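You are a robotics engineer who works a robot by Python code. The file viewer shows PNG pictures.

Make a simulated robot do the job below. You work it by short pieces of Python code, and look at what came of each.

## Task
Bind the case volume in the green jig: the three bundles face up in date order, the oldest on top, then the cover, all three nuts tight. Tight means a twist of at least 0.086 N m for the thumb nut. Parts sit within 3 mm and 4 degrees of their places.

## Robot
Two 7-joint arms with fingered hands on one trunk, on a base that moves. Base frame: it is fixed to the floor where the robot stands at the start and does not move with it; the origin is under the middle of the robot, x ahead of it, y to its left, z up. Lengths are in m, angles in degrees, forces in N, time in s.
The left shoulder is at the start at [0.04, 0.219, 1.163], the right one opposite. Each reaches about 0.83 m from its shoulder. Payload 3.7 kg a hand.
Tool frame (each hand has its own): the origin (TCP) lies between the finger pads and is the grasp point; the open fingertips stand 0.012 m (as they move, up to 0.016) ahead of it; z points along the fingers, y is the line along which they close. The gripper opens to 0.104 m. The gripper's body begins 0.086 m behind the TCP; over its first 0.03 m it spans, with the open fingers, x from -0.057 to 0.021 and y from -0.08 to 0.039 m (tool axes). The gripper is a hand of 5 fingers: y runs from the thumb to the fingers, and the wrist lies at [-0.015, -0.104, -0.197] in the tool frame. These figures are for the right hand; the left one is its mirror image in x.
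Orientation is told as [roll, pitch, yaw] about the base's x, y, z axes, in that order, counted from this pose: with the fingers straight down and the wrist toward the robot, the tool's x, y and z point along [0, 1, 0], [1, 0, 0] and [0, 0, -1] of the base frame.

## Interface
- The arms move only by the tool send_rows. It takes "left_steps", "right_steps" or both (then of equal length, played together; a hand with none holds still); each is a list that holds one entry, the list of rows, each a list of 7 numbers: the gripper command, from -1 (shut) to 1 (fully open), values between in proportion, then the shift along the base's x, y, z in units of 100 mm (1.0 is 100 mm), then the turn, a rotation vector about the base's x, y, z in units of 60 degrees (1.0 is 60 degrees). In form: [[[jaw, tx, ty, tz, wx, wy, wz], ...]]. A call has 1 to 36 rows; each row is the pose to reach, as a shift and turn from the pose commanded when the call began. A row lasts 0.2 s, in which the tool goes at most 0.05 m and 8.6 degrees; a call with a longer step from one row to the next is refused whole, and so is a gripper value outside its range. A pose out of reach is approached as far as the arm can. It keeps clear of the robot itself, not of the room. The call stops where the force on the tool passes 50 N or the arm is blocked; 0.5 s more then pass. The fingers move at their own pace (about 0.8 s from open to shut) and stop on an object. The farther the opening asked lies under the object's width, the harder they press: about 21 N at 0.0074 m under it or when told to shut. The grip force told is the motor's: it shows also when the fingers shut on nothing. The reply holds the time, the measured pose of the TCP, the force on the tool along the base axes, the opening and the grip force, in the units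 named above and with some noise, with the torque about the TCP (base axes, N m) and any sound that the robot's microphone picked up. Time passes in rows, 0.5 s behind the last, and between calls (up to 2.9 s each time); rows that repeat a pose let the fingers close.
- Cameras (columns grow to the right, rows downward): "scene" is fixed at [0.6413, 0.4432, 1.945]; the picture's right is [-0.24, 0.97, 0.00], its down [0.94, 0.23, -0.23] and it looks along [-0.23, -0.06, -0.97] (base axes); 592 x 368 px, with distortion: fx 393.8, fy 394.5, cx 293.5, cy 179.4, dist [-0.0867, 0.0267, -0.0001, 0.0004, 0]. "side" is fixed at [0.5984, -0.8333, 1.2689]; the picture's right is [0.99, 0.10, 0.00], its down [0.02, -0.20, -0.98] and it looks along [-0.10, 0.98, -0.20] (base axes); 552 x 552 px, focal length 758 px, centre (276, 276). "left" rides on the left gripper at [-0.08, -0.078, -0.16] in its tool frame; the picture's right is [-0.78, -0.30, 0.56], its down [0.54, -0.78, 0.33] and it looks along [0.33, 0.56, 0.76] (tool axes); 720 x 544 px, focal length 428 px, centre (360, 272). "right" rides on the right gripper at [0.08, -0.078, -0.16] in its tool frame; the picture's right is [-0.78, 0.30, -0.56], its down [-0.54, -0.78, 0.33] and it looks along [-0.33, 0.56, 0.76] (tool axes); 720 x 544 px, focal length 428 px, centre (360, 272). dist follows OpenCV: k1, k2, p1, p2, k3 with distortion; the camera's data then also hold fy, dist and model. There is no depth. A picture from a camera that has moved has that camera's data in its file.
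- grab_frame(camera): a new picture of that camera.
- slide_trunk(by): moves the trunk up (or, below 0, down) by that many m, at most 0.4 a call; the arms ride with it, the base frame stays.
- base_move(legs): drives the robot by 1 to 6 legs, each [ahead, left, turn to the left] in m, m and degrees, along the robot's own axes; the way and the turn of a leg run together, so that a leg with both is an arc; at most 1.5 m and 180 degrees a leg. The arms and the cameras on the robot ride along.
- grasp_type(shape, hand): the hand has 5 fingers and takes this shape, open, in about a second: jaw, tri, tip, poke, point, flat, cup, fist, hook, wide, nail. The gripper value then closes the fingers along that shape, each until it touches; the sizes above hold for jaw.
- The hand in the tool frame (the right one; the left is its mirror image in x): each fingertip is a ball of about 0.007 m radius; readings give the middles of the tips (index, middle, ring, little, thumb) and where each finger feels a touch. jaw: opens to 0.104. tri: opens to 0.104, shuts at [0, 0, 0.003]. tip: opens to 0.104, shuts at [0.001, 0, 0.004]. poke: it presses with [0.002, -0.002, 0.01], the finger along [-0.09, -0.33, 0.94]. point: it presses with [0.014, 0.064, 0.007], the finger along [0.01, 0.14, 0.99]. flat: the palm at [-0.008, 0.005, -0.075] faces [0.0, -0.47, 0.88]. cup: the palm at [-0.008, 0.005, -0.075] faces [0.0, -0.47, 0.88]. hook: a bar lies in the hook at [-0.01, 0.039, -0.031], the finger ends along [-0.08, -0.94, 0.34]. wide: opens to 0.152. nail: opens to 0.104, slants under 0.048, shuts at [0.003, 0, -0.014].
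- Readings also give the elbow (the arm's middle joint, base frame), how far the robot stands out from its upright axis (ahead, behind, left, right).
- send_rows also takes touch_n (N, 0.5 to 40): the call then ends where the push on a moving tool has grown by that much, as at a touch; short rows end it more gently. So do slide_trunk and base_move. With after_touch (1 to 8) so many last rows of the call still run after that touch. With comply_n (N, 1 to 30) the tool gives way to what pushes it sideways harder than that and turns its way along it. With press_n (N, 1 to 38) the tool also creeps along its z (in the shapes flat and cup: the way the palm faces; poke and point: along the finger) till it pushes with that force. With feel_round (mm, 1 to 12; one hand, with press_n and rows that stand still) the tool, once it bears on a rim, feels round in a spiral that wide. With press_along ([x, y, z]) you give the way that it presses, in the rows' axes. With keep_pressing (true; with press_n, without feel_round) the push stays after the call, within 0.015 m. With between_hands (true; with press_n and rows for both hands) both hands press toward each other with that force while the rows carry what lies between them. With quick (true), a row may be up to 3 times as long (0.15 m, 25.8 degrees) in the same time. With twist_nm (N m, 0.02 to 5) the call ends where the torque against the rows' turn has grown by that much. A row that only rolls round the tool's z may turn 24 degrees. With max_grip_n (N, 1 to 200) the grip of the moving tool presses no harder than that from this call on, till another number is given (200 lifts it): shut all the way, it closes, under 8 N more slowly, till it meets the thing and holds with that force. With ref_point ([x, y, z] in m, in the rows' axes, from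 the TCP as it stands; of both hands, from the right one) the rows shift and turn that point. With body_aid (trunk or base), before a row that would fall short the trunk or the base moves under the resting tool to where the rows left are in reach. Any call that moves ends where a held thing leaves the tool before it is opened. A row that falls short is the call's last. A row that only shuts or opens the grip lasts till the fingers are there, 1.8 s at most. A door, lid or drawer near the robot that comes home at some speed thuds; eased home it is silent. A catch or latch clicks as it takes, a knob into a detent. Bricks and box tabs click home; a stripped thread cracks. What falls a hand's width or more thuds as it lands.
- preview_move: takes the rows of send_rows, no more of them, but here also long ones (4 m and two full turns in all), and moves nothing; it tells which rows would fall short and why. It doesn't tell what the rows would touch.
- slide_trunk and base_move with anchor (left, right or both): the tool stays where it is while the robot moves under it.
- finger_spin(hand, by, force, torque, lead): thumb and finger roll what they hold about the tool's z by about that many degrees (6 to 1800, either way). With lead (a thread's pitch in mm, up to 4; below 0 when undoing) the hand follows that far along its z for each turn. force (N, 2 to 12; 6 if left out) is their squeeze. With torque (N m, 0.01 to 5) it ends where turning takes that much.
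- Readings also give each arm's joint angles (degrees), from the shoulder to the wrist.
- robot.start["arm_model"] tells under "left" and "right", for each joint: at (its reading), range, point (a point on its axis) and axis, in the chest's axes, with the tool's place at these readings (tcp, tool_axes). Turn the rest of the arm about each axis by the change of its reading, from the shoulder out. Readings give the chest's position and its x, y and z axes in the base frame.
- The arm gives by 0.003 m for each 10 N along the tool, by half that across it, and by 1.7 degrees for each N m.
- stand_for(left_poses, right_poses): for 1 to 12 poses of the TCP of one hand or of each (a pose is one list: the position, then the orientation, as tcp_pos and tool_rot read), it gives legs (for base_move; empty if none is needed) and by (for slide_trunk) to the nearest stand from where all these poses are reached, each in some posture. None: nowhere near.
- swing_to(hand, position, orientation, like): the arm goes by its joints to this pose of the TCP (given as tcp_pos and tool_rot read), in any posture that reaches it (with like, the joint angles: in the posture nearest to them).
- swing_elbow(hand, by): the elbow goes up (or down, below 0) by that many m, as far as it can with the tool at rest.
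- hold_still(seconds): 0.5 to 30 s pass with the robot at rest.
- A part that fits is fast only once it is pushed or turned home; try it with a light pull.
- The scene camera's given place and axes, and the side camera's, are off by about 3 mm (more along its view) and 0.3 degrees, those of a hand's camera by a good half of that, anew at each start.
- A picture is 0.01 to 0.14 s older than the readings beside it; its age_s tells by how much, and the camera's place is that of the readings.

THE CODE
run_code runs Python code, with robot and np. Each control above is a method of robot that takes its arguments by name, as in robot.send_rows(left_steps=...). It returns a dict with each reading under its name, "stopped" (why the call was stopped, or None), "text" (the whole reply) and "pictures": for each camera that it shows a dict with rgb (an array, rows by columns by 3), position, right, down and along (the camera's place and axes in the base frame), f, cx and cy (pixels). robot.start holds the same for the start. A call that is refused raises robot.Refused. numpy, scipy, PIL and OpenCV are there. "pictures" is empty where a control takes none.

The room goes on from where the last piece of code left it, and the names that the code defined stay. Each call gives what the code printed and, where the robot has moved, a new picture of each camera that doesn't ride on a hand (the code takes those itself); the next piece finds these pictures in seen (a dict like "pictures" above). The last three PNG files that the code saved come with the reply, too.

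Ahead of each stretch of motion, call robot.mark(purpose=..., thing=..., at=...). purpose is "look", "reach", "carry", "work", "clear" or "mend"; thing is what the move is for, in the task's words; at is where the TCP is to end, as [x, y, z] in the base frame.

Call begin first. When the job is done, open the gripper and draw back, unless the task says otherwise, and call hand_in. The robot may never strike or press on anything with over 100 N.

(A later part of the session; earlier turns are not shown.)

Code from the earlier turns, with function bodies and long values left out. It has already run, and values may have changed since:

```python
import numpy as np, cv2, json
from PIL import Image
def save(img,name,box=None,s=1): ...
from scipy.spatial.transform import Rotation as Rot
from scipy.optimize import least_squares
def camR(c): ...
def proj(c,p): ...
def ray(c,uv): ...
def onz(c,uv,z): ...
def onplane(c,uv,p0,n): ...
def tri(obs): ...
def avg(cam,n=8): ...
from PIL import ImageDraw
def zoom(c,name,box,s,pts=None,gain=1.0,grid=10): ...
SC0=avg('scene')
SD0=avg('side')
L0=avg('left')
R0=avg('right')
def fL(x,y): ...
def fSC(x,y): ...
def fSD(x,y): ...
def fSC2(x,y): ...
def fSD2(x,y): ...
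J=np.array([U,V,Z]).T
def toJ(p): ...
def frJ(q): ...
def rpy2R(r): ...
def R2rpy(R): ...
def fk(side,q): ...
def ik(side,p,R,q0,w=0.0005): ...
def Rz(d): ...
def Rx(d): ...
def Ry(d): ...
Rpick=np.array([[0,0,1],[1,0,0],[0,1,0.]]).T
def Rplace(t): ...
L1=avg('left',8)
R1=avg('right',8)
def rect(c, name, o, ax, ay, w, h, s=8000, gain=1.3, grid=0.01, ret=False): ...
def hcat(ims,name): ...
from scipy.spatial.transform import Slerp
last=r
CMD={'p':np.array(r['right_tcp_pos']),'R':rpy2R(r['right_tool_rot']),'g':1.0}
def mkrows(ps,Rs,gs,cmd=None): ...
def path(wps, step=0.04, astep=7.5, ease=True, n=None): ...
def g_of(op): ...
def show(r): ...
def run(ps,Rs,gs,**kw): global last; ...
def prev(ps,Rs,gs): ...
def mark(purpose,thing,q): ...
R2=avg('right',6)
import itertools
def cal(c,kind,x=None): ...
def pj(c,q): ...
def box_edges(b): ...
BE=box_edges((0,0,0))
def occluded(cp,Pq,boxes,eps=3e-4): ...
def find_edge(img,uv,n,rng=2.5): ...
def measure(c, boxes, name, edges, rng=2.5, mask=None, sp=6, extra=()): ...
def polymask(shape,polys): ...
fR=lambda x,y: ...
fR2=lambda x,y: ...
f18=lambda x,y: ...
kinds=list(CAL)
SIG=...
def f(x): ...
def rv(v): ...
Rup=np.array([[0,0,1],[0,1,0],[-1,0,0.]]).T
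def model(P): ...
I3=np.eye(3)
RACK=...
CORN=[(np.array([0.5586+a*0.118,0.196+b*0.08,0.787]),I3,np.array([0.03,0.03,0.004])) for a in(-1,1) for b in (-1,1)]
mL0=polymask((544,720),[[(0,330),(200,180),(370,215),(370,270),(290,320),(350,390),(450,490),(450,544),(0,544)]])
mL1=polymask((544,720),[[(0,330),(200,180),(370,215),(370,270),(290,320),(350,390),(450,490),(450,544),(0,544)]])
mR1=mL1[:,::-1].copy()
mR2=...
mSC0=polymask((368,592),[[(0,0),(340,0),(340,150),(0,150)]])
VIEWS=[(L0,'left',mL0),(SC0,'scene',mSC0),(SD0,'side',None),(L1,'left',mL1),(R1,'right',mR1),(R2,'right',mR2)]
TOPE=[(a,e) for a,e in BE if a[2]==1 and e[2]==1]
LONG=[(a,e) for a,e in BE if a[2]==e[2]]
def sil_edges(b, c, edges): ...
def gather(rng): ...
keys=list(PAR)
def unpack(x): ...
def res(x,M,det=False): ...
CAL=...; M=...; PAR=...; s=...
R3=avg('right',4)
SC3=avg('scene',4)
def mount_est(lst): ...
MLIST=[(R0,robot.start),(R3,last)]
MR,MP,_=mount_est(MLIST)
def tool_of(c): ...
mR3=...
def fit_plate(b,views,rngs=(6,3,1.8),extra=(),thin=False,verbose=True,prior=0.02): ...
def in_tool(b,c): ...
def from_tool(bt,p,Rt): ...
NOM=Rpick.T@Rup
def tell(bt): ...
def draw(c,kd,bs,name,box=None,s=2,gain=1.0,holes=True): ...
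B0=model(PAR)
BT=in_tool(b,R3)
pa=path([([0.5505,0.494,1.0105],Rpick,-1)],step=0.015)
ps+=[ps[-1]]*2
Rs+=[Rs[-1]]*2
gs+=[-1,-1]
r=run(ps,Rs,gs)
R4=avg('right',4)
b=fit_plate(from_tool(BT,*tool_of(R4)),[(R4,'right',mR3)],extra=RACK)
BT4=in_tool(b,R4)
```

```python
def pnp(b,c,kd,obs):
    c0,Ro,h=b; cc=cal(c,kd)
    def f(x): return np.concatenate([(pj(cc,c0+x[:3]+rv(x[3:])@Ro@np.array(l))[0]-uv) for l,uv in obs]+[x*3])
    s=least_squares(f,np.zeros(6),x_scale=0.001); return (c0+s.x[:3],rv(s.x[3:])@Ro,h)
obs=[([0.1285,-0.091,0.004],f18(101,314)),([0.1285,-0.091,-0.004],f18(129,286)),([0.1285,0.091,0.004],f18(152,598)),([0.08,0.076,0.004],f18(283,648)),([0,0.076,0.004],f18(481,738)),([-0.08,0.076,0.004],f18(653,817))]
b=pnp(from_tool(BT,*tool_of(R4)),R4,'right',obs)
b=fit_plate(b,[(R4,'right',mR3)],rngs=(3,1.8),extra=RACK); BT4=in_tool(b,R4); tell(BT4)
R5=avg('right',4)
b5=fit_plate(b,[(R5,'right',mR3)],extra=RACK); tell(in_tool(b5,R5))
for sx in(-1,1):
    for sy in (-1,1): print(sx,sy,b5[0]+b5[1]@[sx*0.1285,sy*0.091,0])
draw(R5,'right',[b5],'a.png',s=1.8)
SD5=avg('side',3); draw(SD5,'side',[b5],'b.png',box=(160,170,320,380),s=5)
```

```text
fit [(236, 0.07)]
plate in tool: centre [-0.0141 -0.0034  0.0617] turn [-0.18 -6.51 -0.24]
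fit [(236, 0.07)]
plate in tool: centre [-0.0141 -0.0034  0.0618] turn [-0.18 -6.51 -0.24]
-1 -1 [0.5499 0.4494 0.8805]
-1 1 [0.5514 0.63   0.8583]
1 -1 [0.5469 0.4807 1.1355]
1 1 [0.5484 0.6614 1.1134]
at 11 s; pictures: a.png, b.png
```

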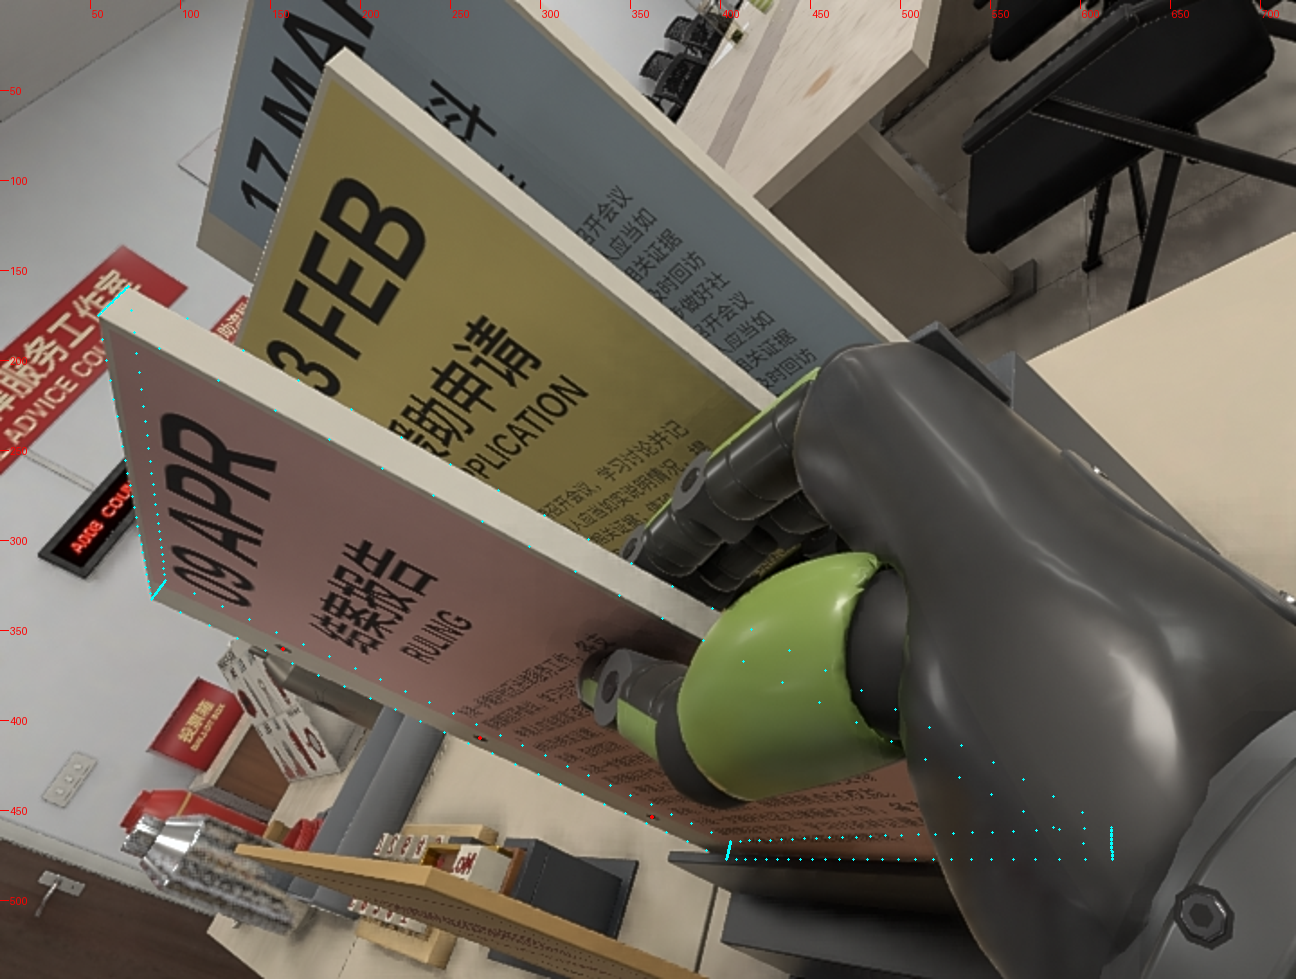

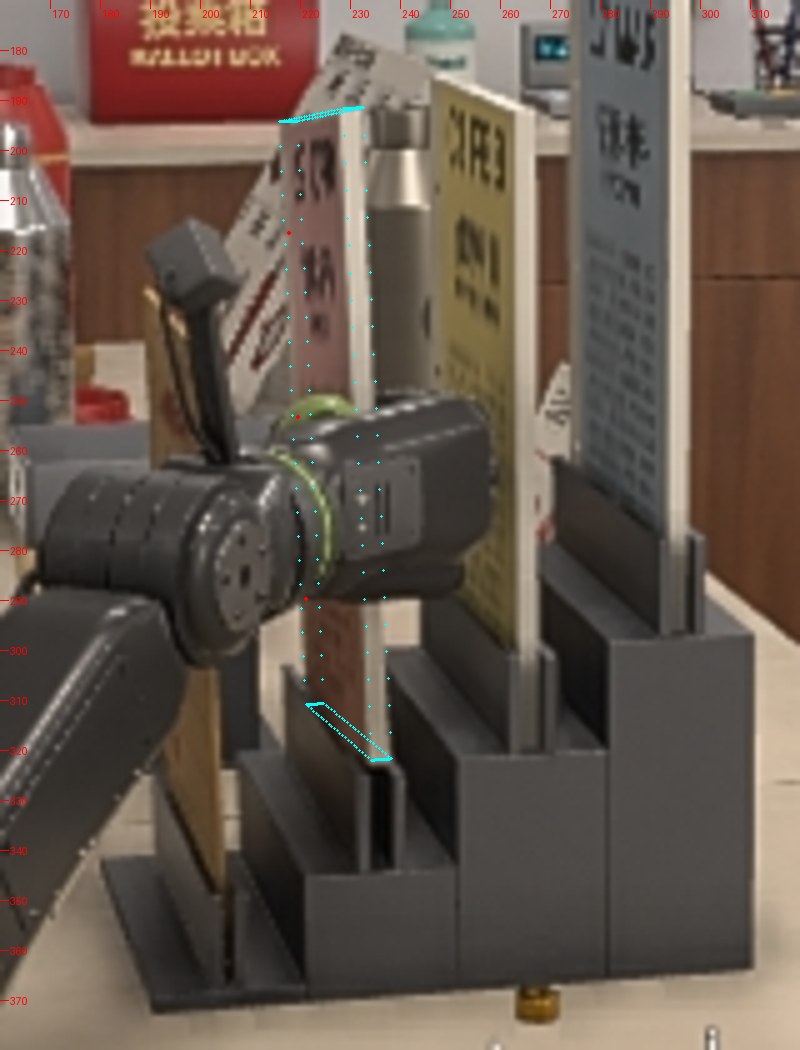

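```python
def cmdJ(): return toJ(CMD['p']),J.T@CMD['R']
def corr(b_now,b_des):
    p,R=cmdJ(); D=b_des[1]@b_now[1].T
    return b_des[0]+D@(p-b_now[0]),D@R
ang=np.degrees(np.arctan2(b5[1][2,1],b5[1][1,1])); print(ang)
bd=(np.array([b5[0][0],0.555,0.9622]),Rx(-ang)@b5[1],b5[2])
p1,R1_=corr(b5,bd); print(p1)
mark('mend','the 09 APR bundle',[0.5495,0.522,0.9655])
a=path([(p1,R1_,-1)],step=0.015)
ps,Rs,gs=a; ps+=[ps[-1]]; Rs+=[Rs[-1]]; gs+=[g_of(0.022)]
r=run(ps,Rs,gs)
R6=avg('right',3)
b6=fit_plate(B0['pink'],[(R6,'right',mR3)],extra=RACK); print(b6[0],Rot.from_matrix(b6[1]@Rup.T).as_rotvec(degrees=True))
draw(R6,'right',[b6],'a.png',s=1.5)
```

```text
-6.998425496580253
[0.5505 0.4924 0.9682]
t 13.5 stopped None | tcpJ [0.5486 0.4937 0.9676] rot [97.0, -0.1, 18.6] elbowJ [0.26 0.08 0.86]
   {'force': [0.3, -0.2, 0.3], 'torque': [0.04, 0.02, -0.02], 'opening': 0.0237, 'gripper_force': 0.1, 'joint angles': [13.0, 9.2, -46.8, 106.0, -150.2, 12.3, -98.5]}
   right_fingertips: [[0.0065, 0.0173, 0.0022], [-0.0108, 0.0177, 0.004], [-0.0271, 0.0195, -0.0001], [-0.0423, 0.0216, -0.012], [-0.0003, -0.0203, 0.0026]]
   right joints allow a turn about the tool's z of: [80.0, -130.0]
   chest position: [0.0209, 0.3671, 1.1635]
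fit [(127, 0.21)]
[0.5412 0.5262 0.9471] [-6.6112  1.1735 -0.858 ]
at 13 s; pictures: scene, side, a.png
```

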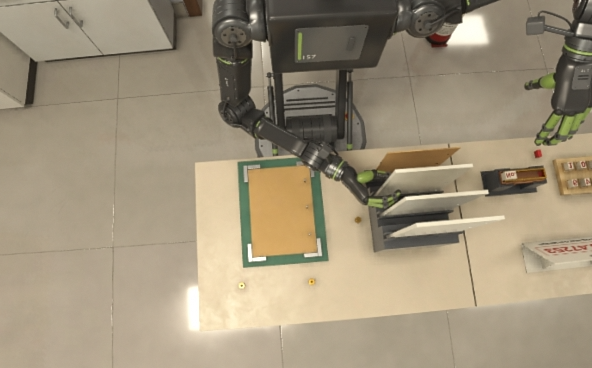

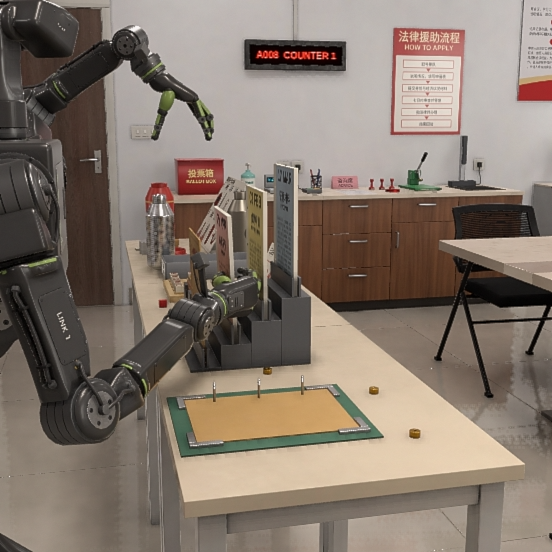

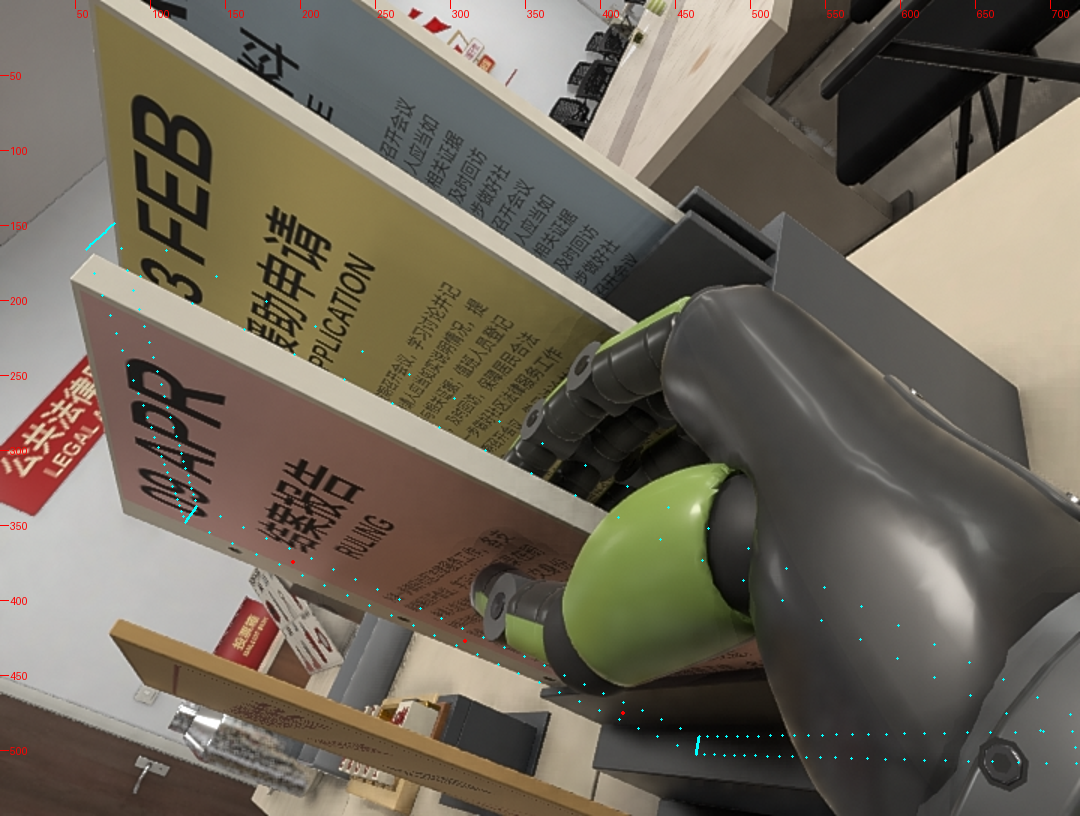

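```python
f15=lambda x,y:(x/1.5,y/1.5)
obs=[([0.1285,-0.091,0.004],f15(71,281)),([0.1285,-0.091,-0.004],f15(94,254)),([0.1285,0.091,0.004],f15(123,511)),([0.08,0.076,0.004],f15(236,550)),([0,0.076,0.004],f15(404,619))]
b6=pnp(B0['pink'],R6,'right',obs)
b6=fit_plate(b6,[(R6,'right',mR3)],rngs=(3,1.8),extra=RACK); print(b6[0],Rot.from_matrix(b6[1]@Rup.T).as_rotvec(degrees=True))
draw(R6,'right',[b6],'a.png',s=1.5)
```

```text
fit [(226, 0.06)]
[0.547  0.556  0.9615] [-0.1772 -2.2455  0.3612]
at 13 s; pictures: a.png
```

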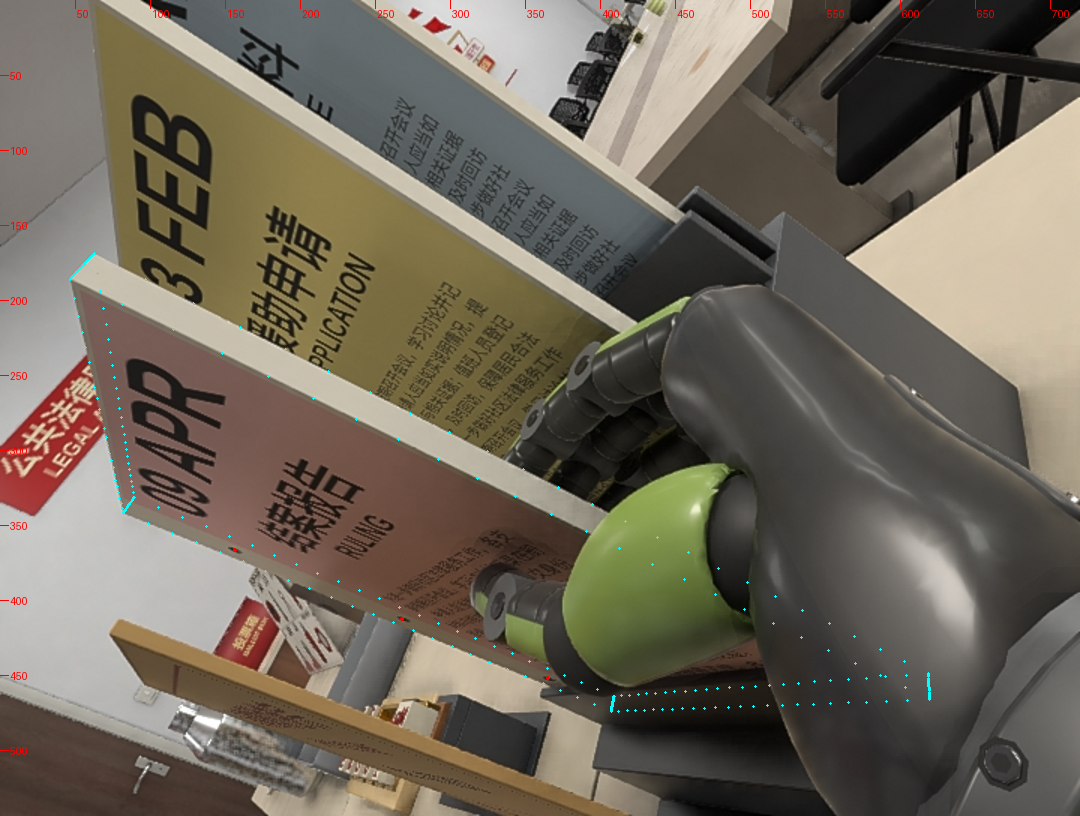

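```python
ps,Rs,gs=path([([0.5515,0.521,0.9645],Rpick,g_of(0.022))],step=0.015,astep=3)
ps+=[ps[-1]]; Rs+=[Rs[-1]]; gs+=[-1]
r=run(ps,Rs,gs)
R7=avg('right',3); MLIST.append((R7,r))
mR7=polymask((544,720),[[(720,330),(520,180),(440,190),(385,240),(375,275),(400,310),(370,365),(335,350),(310,365),(320,410),(400,455),(495,445),(520,544),(720,544)]])
def search_plate(bs,c,m,extra=(),thin=False):
    # try several starts, keep the fit with most inliers
    best=None
    for b in bs:
        try: bb=fit_plate(b,[(c,'right',m)],rngs=(8,4,2),extra=extra,verbose=False)
        except Exception as e: continue
        cc=cal(c,'right'); o=measure(cc,{'p':bb},'p',LONG,2.0,m,sp=5,extra=extra)
        if not o: continue
        loc=np.array([x[1] for x in o]); e=((pj(cc,bb[0]+(loc*bb[2])@bb[1].T)-np.array([x[2] for x in o]))*np.array([x[3] for x in o])).sum(1)
        n=(np.abs(e)<0.3).sum()
        if best is None or n>best[0]: best=(n,len(o),bb)
    print('inliers',best[:2]); return best[2]
b7=search_plate([(b6[0]+[d,0,0],rv([0,d/0.12,0])@b6[1],b6[2]) for d in (0,0.0015,0.003)],R7,mR7,RACK); BT=in_tool(b7,R7); tell(BT)
draw(R7,'right',[b7],'a.png',s=1.5)
if not r['stopped'] and len(r.get('right_touch',[]))>=3:
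    mark('carry','the 09 APR bundle',[0.558,0.16,0.86])
    ps,Rs,gs=path([([0.5525,0.521,1.012],Rpick,-1)],step=0.015)
    ps+=[ps[-1]]; Rs+=[Rs[-1]]; gs+=[-1]
    r=run(ps,Rs,gs)
    R8=avg('right',3); MLIST.append((R8,r))
    b8=search_plate([from_tool((rv([0,np.radians(a),0])@BT[0],rv([0,np.radians(a),0])@BT[1],BT[2]),*tool_of(R8)) for a in (0,-2,-4)],R8,mR7,RACK); BT=in_tool(b8,R8); tell(BT)
    draw(R8,'right',[b8],'b.png',s=1.5)
```

```text
t 15.8 stopped None | tcpJ [0.5501 0.5224 0.9646] rot [90.2, 0.1, 18.6] elbowJ [0.26 0.11 0.86]
   {'force': [-0.1, 0.3, 0.1], 'torque': [0.02, -0.03, 0.03], 'opening': 0.0064, 'gripper_force': 3.5, 'joint angles': [13.2, 3.4, -45.7, 105.7, -156.2, 22.3, -100.2]}
   right_fingertips: [[0.0057, 0.0072, 0.0047], [-0.0114, 0.0084, 0.0043], [-0.028, 0.0084, 0.0005], [-0.0425, 0.0082, -0.012], [-0.0002, -0.015, 0.0031]]
   right_touch: [-, -, [-0.028, 0.0027, 0.0004], -, [-0.0001, -0.0078, 0.0031]]
   right joints allow a turn about the tool's z of: [30.0, -130.0]
   chest position: [0.0211, 0.3673, 1.1635]
inliers (np.int64(239), 262)
plate in tool: centre [-0.004  -0.0037  0.0347] turn [ 0.27 -0.27 -2.07]
t 17.3 stopped None | tcpJ [0.5516 0.5228 1.0129] rot [89.7, -0.1, 18.6] elbowJ [0.27 0.14 0.86]
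   {'force': [-0.1, 0.0, -3.0], 'torque': [-0.08, -0.09, -0.02], 'opening': 0.0025, 'gripper_force': 21.1, 'joint angles': [14.5, -0.8, -42.4, 111.5, -157.7, 33.0, -99.8]}
   right_fingertips: [[0.0054, 0.0058, 0.004], [-0.0106, 0.0069, 0.0028], [-0.0271, 0.0075, -0.0007], [-0.0424, 0.008, -0.012], [-0.0001, -0.0107, 0.0019]]
   right_touch: [[0.0061, 0.002, 0.0042], [-0.0106, 0.0028, 0.0027], [-0.0276, 0.0016, -0.0012], [-0.0419, 0.0017, -0.0122], [-0.0011, -0.0064, 0.0018]]
   right joints allow a turn about the tool's z of: [20.0, -140.0]
   chest position: [0.0193, 0.3685, 1.1618]
inliers (np.int64(74), 141)
plate in tool: centre [-0.0085 -0.005   0.031 ] turn [-0.14  0.99 -4.16]
at 17 s; pictures: scene, side, a.png, b.png
```

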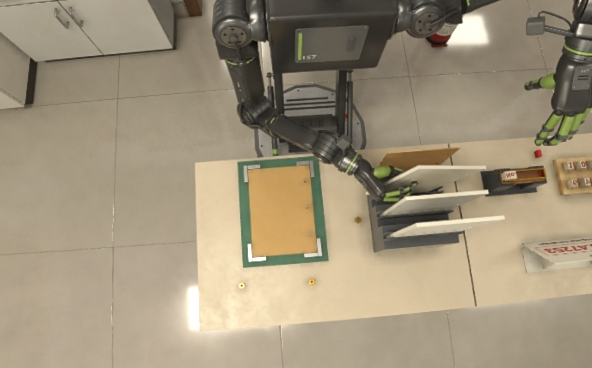

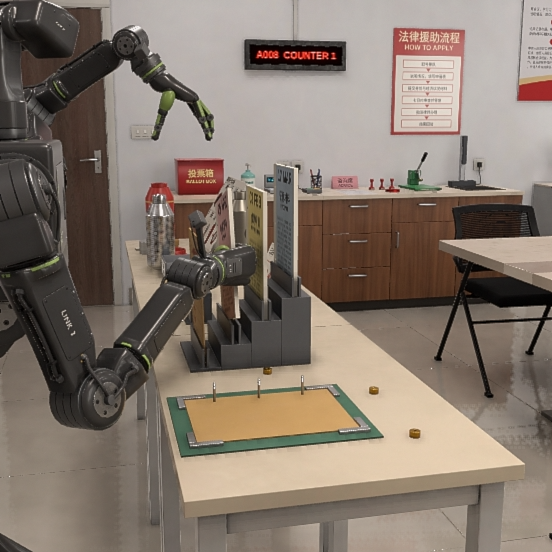

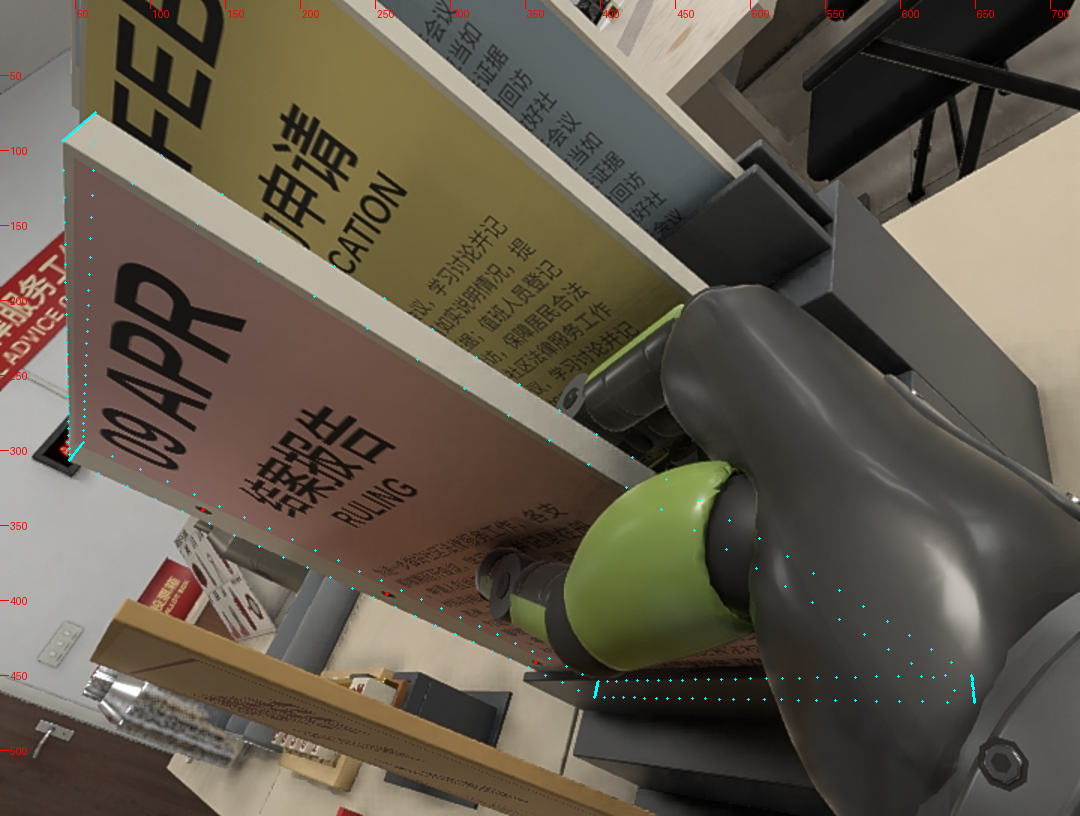

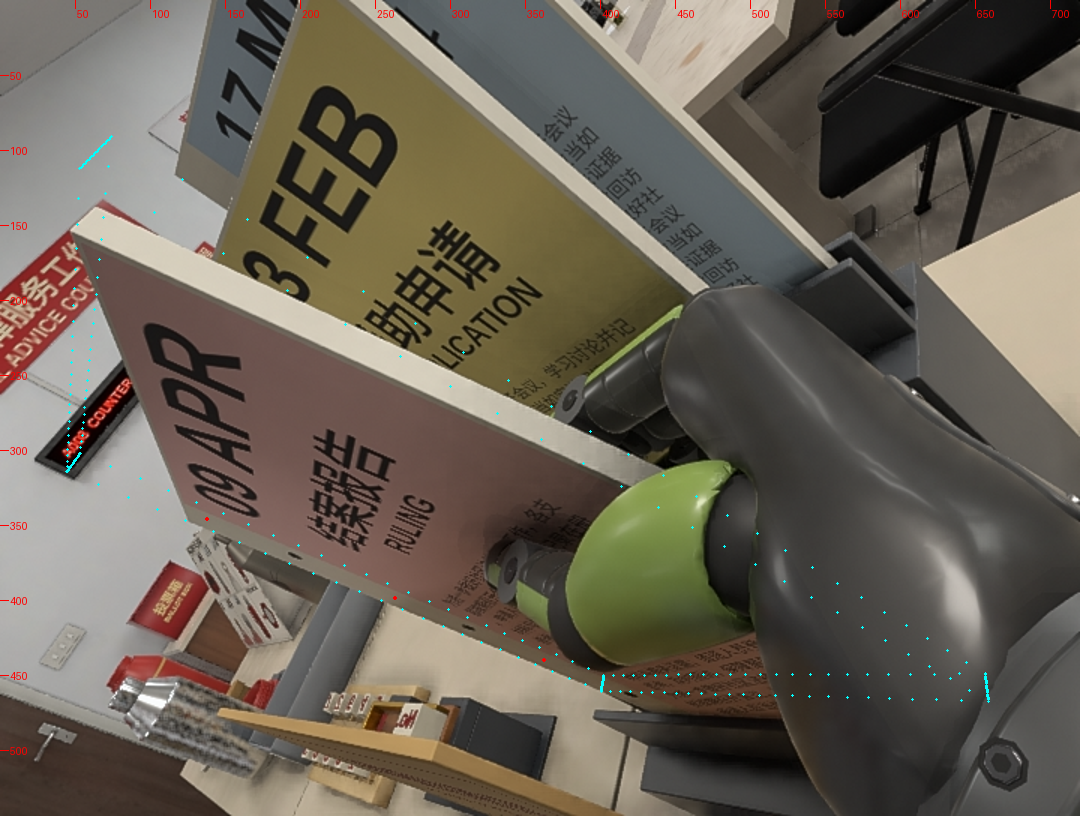

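```python
obs=[([0.1285,-0.091,0.004],f15(71,232)),([0.1285,-0.091,-0.004],f15(99,207)),([0.1285,0.091,0.004],f15(190,521)),([0.08,0.076,0.004],f15(294,555)),([0,0.076,0.004],f15(468,628)),([-0.08,0.076,0.004],f15(631,694))]
b8=pnp(b8,R8,'right',obs)
b8=fit_plate(b8,[(R8,'right',mR7)],rngs=(3,1.8),extra=RACK); BT=in_tool(b8,R8); tell(BT)
for sx in(-1,1):
    for sy in (-1,1): print(sx,sy,b8[0]+b8[1]@[sx*0.1285,sy*0.091,0])
print('TCP in plate',-BT[1].T@BT[0])
draw(R8,'right',[b8],'a.png',s=1.5)
```

```text
fit [(251, 0.08)]
plate in tool: centre [-0.0214 -0.0027  0.031 ] turn [  0.17 -15.93  -0.22]
-1 -1 [0.5493 0.4302 0.8928]
-1 1 [0.5489 0.6049 0.8417]
1 -1 [0.5478 0.5023 1.1395]
1 1 [0.5474 0.677  1.0884]
TCP in plate [ 0.0121 -0.0357 -0.0027]
at 17 s; pictures: a.png
```

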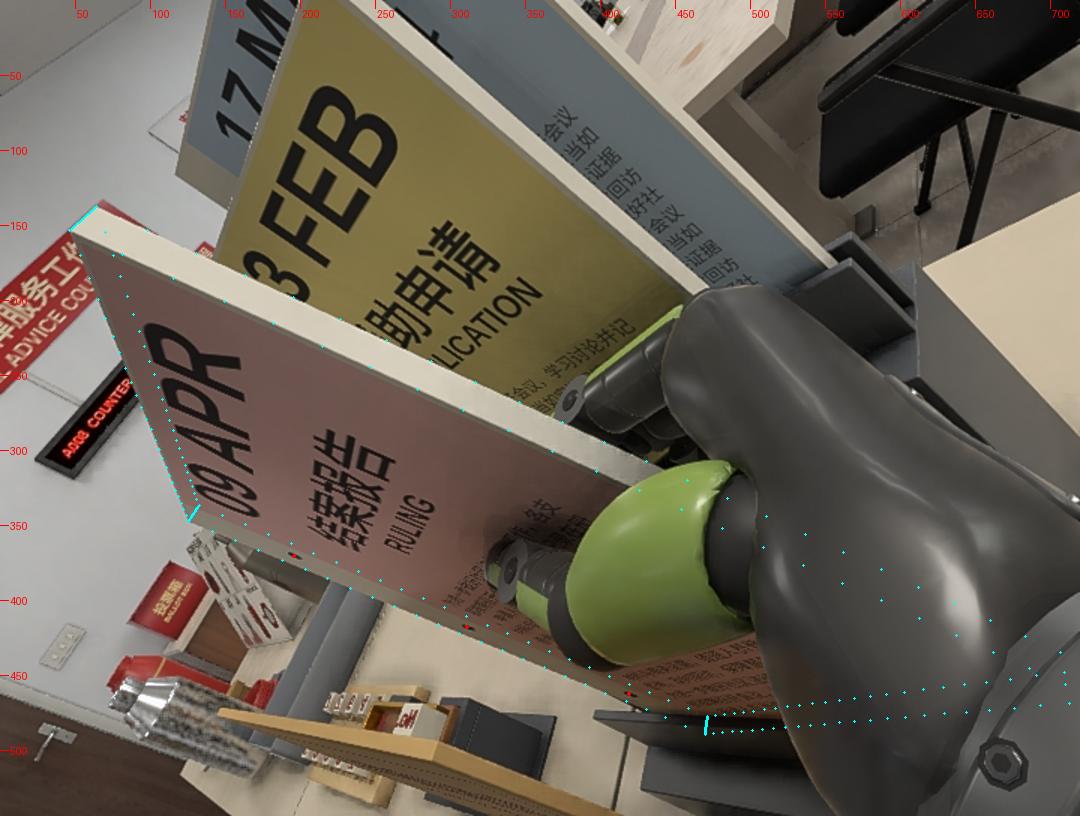

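```python
PU,PV,PZ=0.5583,0.2711,0.8243
def tool_for(bt,Rp,loc,q):
    # tool pose that puts plate point loc at q with plate axes Rp
    c=np.array(q)-Rp@np.array(loc); Rt=Rp@bt[1].T
    return c-Rt@bt[0],Rt
def sweep(bt,ps,Rs):
    for p,R in zip(ps,Rs):
        b=from_tool(bt,p,R); C=np.array([b[0]+b[1]@(np.array(s)*b[2]) for s in itertools.product((-1,1),repeat=3)])
        print('tcp',p.round(3),'plate u',C[:,0].min().round(3),C[:,0].max().round(3),'vmax',C[:,1].max().round(3),'zmin',C[:,2].min().round(3),'wrist',(p+R@[-0.015,-0.104,-0.197]).round(3))
p0,R0_=cmdJ(); bn=from_tool(BT,p0,R0_)
w1=(p0+[0,-0.025,0.035],R0_,-1)
w2=(np.array([0.5525,0.40,1.045]),Rx(4)@R0_,-1)
w3=(np.array([0.553,0.295,1.03]),Rx(7)@R0_,-1)
w5=tool_for(BT,Rx(-9),[0,0.076,-0.004],[PU,PV,PZ+0.022])+(-1,)
w4=(np.array([0.562,0.195,0.975]),Slerp([0,1],Rot.from_matrix([w3[1],w5[1]]))(0.6).as_matrix(),-1)
pa=path([w1,w2,w3,w4,w5],step=0.035,astep=7)
sweep(BT,pa[0],pa[1]); prev(*pa)
```

```text
tcp [0.552 0.513 1.029] plate u 0.545 0.555 vmax 0.667 zmin 0.859 wrist [0.448 0.316 1.014]
tcp [0.552 0.488 1.047] plate u 0.545 0.555 vmax 0.641 zmin 0.878 wrist [0.448 0.291 1.031]
tcp [0.552 0.454 1.046] plate u 0.545 0.555 vmax 0.606 zmin 0.879 wrist [0.448 0.258 1.025]
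tcp [0.552 0.42  1.046] plate u 0.545 0.555 vmax 0.57 zmin 0.881 wrist [0.448 0.225 1.02 ]
tcp [0.553 0.387 1.044] plate u 0.545 0.555 vmax 0.534 zmin 0.881 wrist [0.449 0.191 1.014]
tcp [0.553 0.353 1.041] plate u 0.545 0.555 vmax 0.499 zmin 0.879 wrist [0.449 0.158 1.008]
tcp [0.553 0.319 1.035] plate u 0.545 0.555 vmax 0.464 zmin 0.875 wrist [0.449 0.125 1.   ]
tcp [0.553 0.29  1.029] plate u 0.542 0.558 vmax 0.433 zmin 0.87 wrist [0.447 0.097 0.993]
tcp [0.554 0.272 1.023] plate u 0.526 0.572 vmax 0.415 zmin 0.866 wrist [0.441 0.081 1.   ]
tcp [0.554 0.257 1.018] plate u 0.511 0.586 vmax 0.4 zmin 0.864 wrist [0.436 0.068 1.009]
tcp [0.556 0.243 1.012] plate u 0.497 0.6 vmax 0.385 zmin 0.863 wrist [0.433 0.056 1.017]
tcp [0.557 0.231 1.006] plate u 0.483 0.614 vmax 0.372 zmin 0.864 wrist [0.433 0.046 1.025]
tcp [0.558 0.22  0.999] plate u 0.471 0.627 vmax 0.36 zmin 0.866 wrist [0.434 0.038 1.033]
tcp [0.56  0.21  0.991] plate u 0.46 0.639 vmax 0.349 zmin 0.868 wrist [0.436 0.03  1.04 ]
tcp [0.561 0.201 0.982] plate u 0.45 0.65 vmax 0.339 zmin 0.871 wrist [0.441 0.024 1.045]
tcp [0.562 0.193 0.972] plate u 0.442 0.659 vmax 0.329 zmin 0.873 wrist [0.447 0.017 1.048]
tcp [0.564 0.185 0.957] plate u 0.436 0.668 vmax 0.319 zmin 0.872 wrist [0.455 0.012 1.047]
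tcp [0.565 0.178 0.939] plate u 0.431 0.675 vmax 0.31 zmin 0.869 wrist [0.465 0.006 1.04 ]
tcp [0.567 0.171 0.917] plate u 0.429 0.68 vmax 0.302 zmin 0.862 wrist [0.476 0.002 1.03 ]
tcp [0.569 0.166 0.892] plate u 0.428 0.684 vmax 0.294 zmin 0.854 wrist [ 0.488 -0.002  1.015]
tcp [0.57  0.162 0.874] plate u 0.429 0.686 vmax 0.289 zmin 0.847 wrist [ 0.497 -0.004  1.004]
tcp [0.57  0.161 0.865] plate u 0.43 0.687 vmax 0.287 zmin 0.844 wrist [ 0.502 -0.005  0.998]
every row is in reach
right fingertips at the last pose, as now bent (base frame): [[0.494, 0.337, 0.859], [0.478, 0.335, 0.858], [0.462, 0.331, 0.858], [0.447, 0.319, 0.859], [0.487, 0.338, 0.876]]
at 17 s; pictures: scene, side
```

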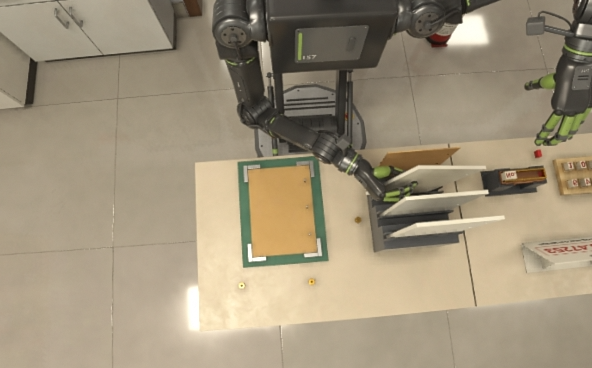

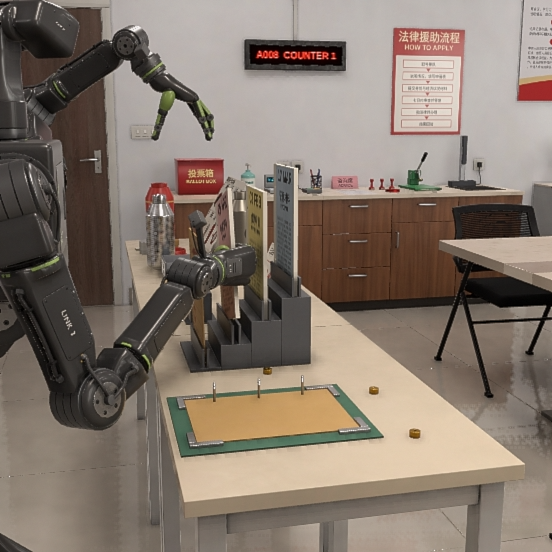

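```python
w5=tool_for(BT,Rx(-8),[0,0.076,-0.004],[PU,PV,PZ+0.04])+(-1,)
pa=path([w1,w2,w3,w4,w5],step=0.035,astep=7)
r=run(*pa)
R9=avg('right',4); SC9=avg('scene',4); SD9=avg('side',4); MLIST.append((R9,r))
b9=search_plate([from_tool((rv([np.radians(a),0,0])@BT[0],rv([np.radians(a),0,0])@BT[1],BT[2]),*tool_of(R9)) for a in (0,-2,-4,-6,-9,-12)],R9,mR7); BT9=in_tool(b9,R9); tell(BT9)
draw(R9,'right',[b9],'a.png',s=1.8); draw(SD9,'side',[b9],'b.png',box=(150,260,450,470),s=4); draw(SC9,'scene',[b9],'c.png',box=(190,130,360,290),s=6)
```

```text
t 22.0 stopped None | tcpJ [0.5683 0.1616 0.8819] rot [13.5, 81.7, -73.8] elbowJ [ 0.24 -0.14  1.  ]
   {'force': [-0.8, 0.2, -1.9], 'torque': [-0.08, -0.1, 0.02], 'opening': 0.0031, 'gripper_force': 20.8, 'joint angles': [17.8, 58.2, -27.7, 110.3, -88.6, 61.4, -51.0]}
   right_fingertips: [[0.0029, 0.0064, 0.0044], [-0.0106, 0.0069, 0.0028], [-0.0268, 0.0069, -0.0006], [-0.0425, 0.006, -0.0129], [-0.0001, -0.0107, 0.0019]]
   right_touch: [[0.0017, 0.0026, 0.0035], [-0.0102, 0.0037, 0.0032], [-0.0269, 0.003, 0.0003], -, [-0.0022, -0.0065, 0.0023]]
   right joints allow a turn about the tool's z of: [360.0, -210.0]
   chest position: [0.0218, 0.3659, 1.1625]
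inliers (np.int64(204), 233)
plate in tool: centre [-0.0235  0.0031  0.0349] turn [ -6.82 -24.61   3.57]
at 22 s; pictures: scene, side, a.png, b.png, c.png
```

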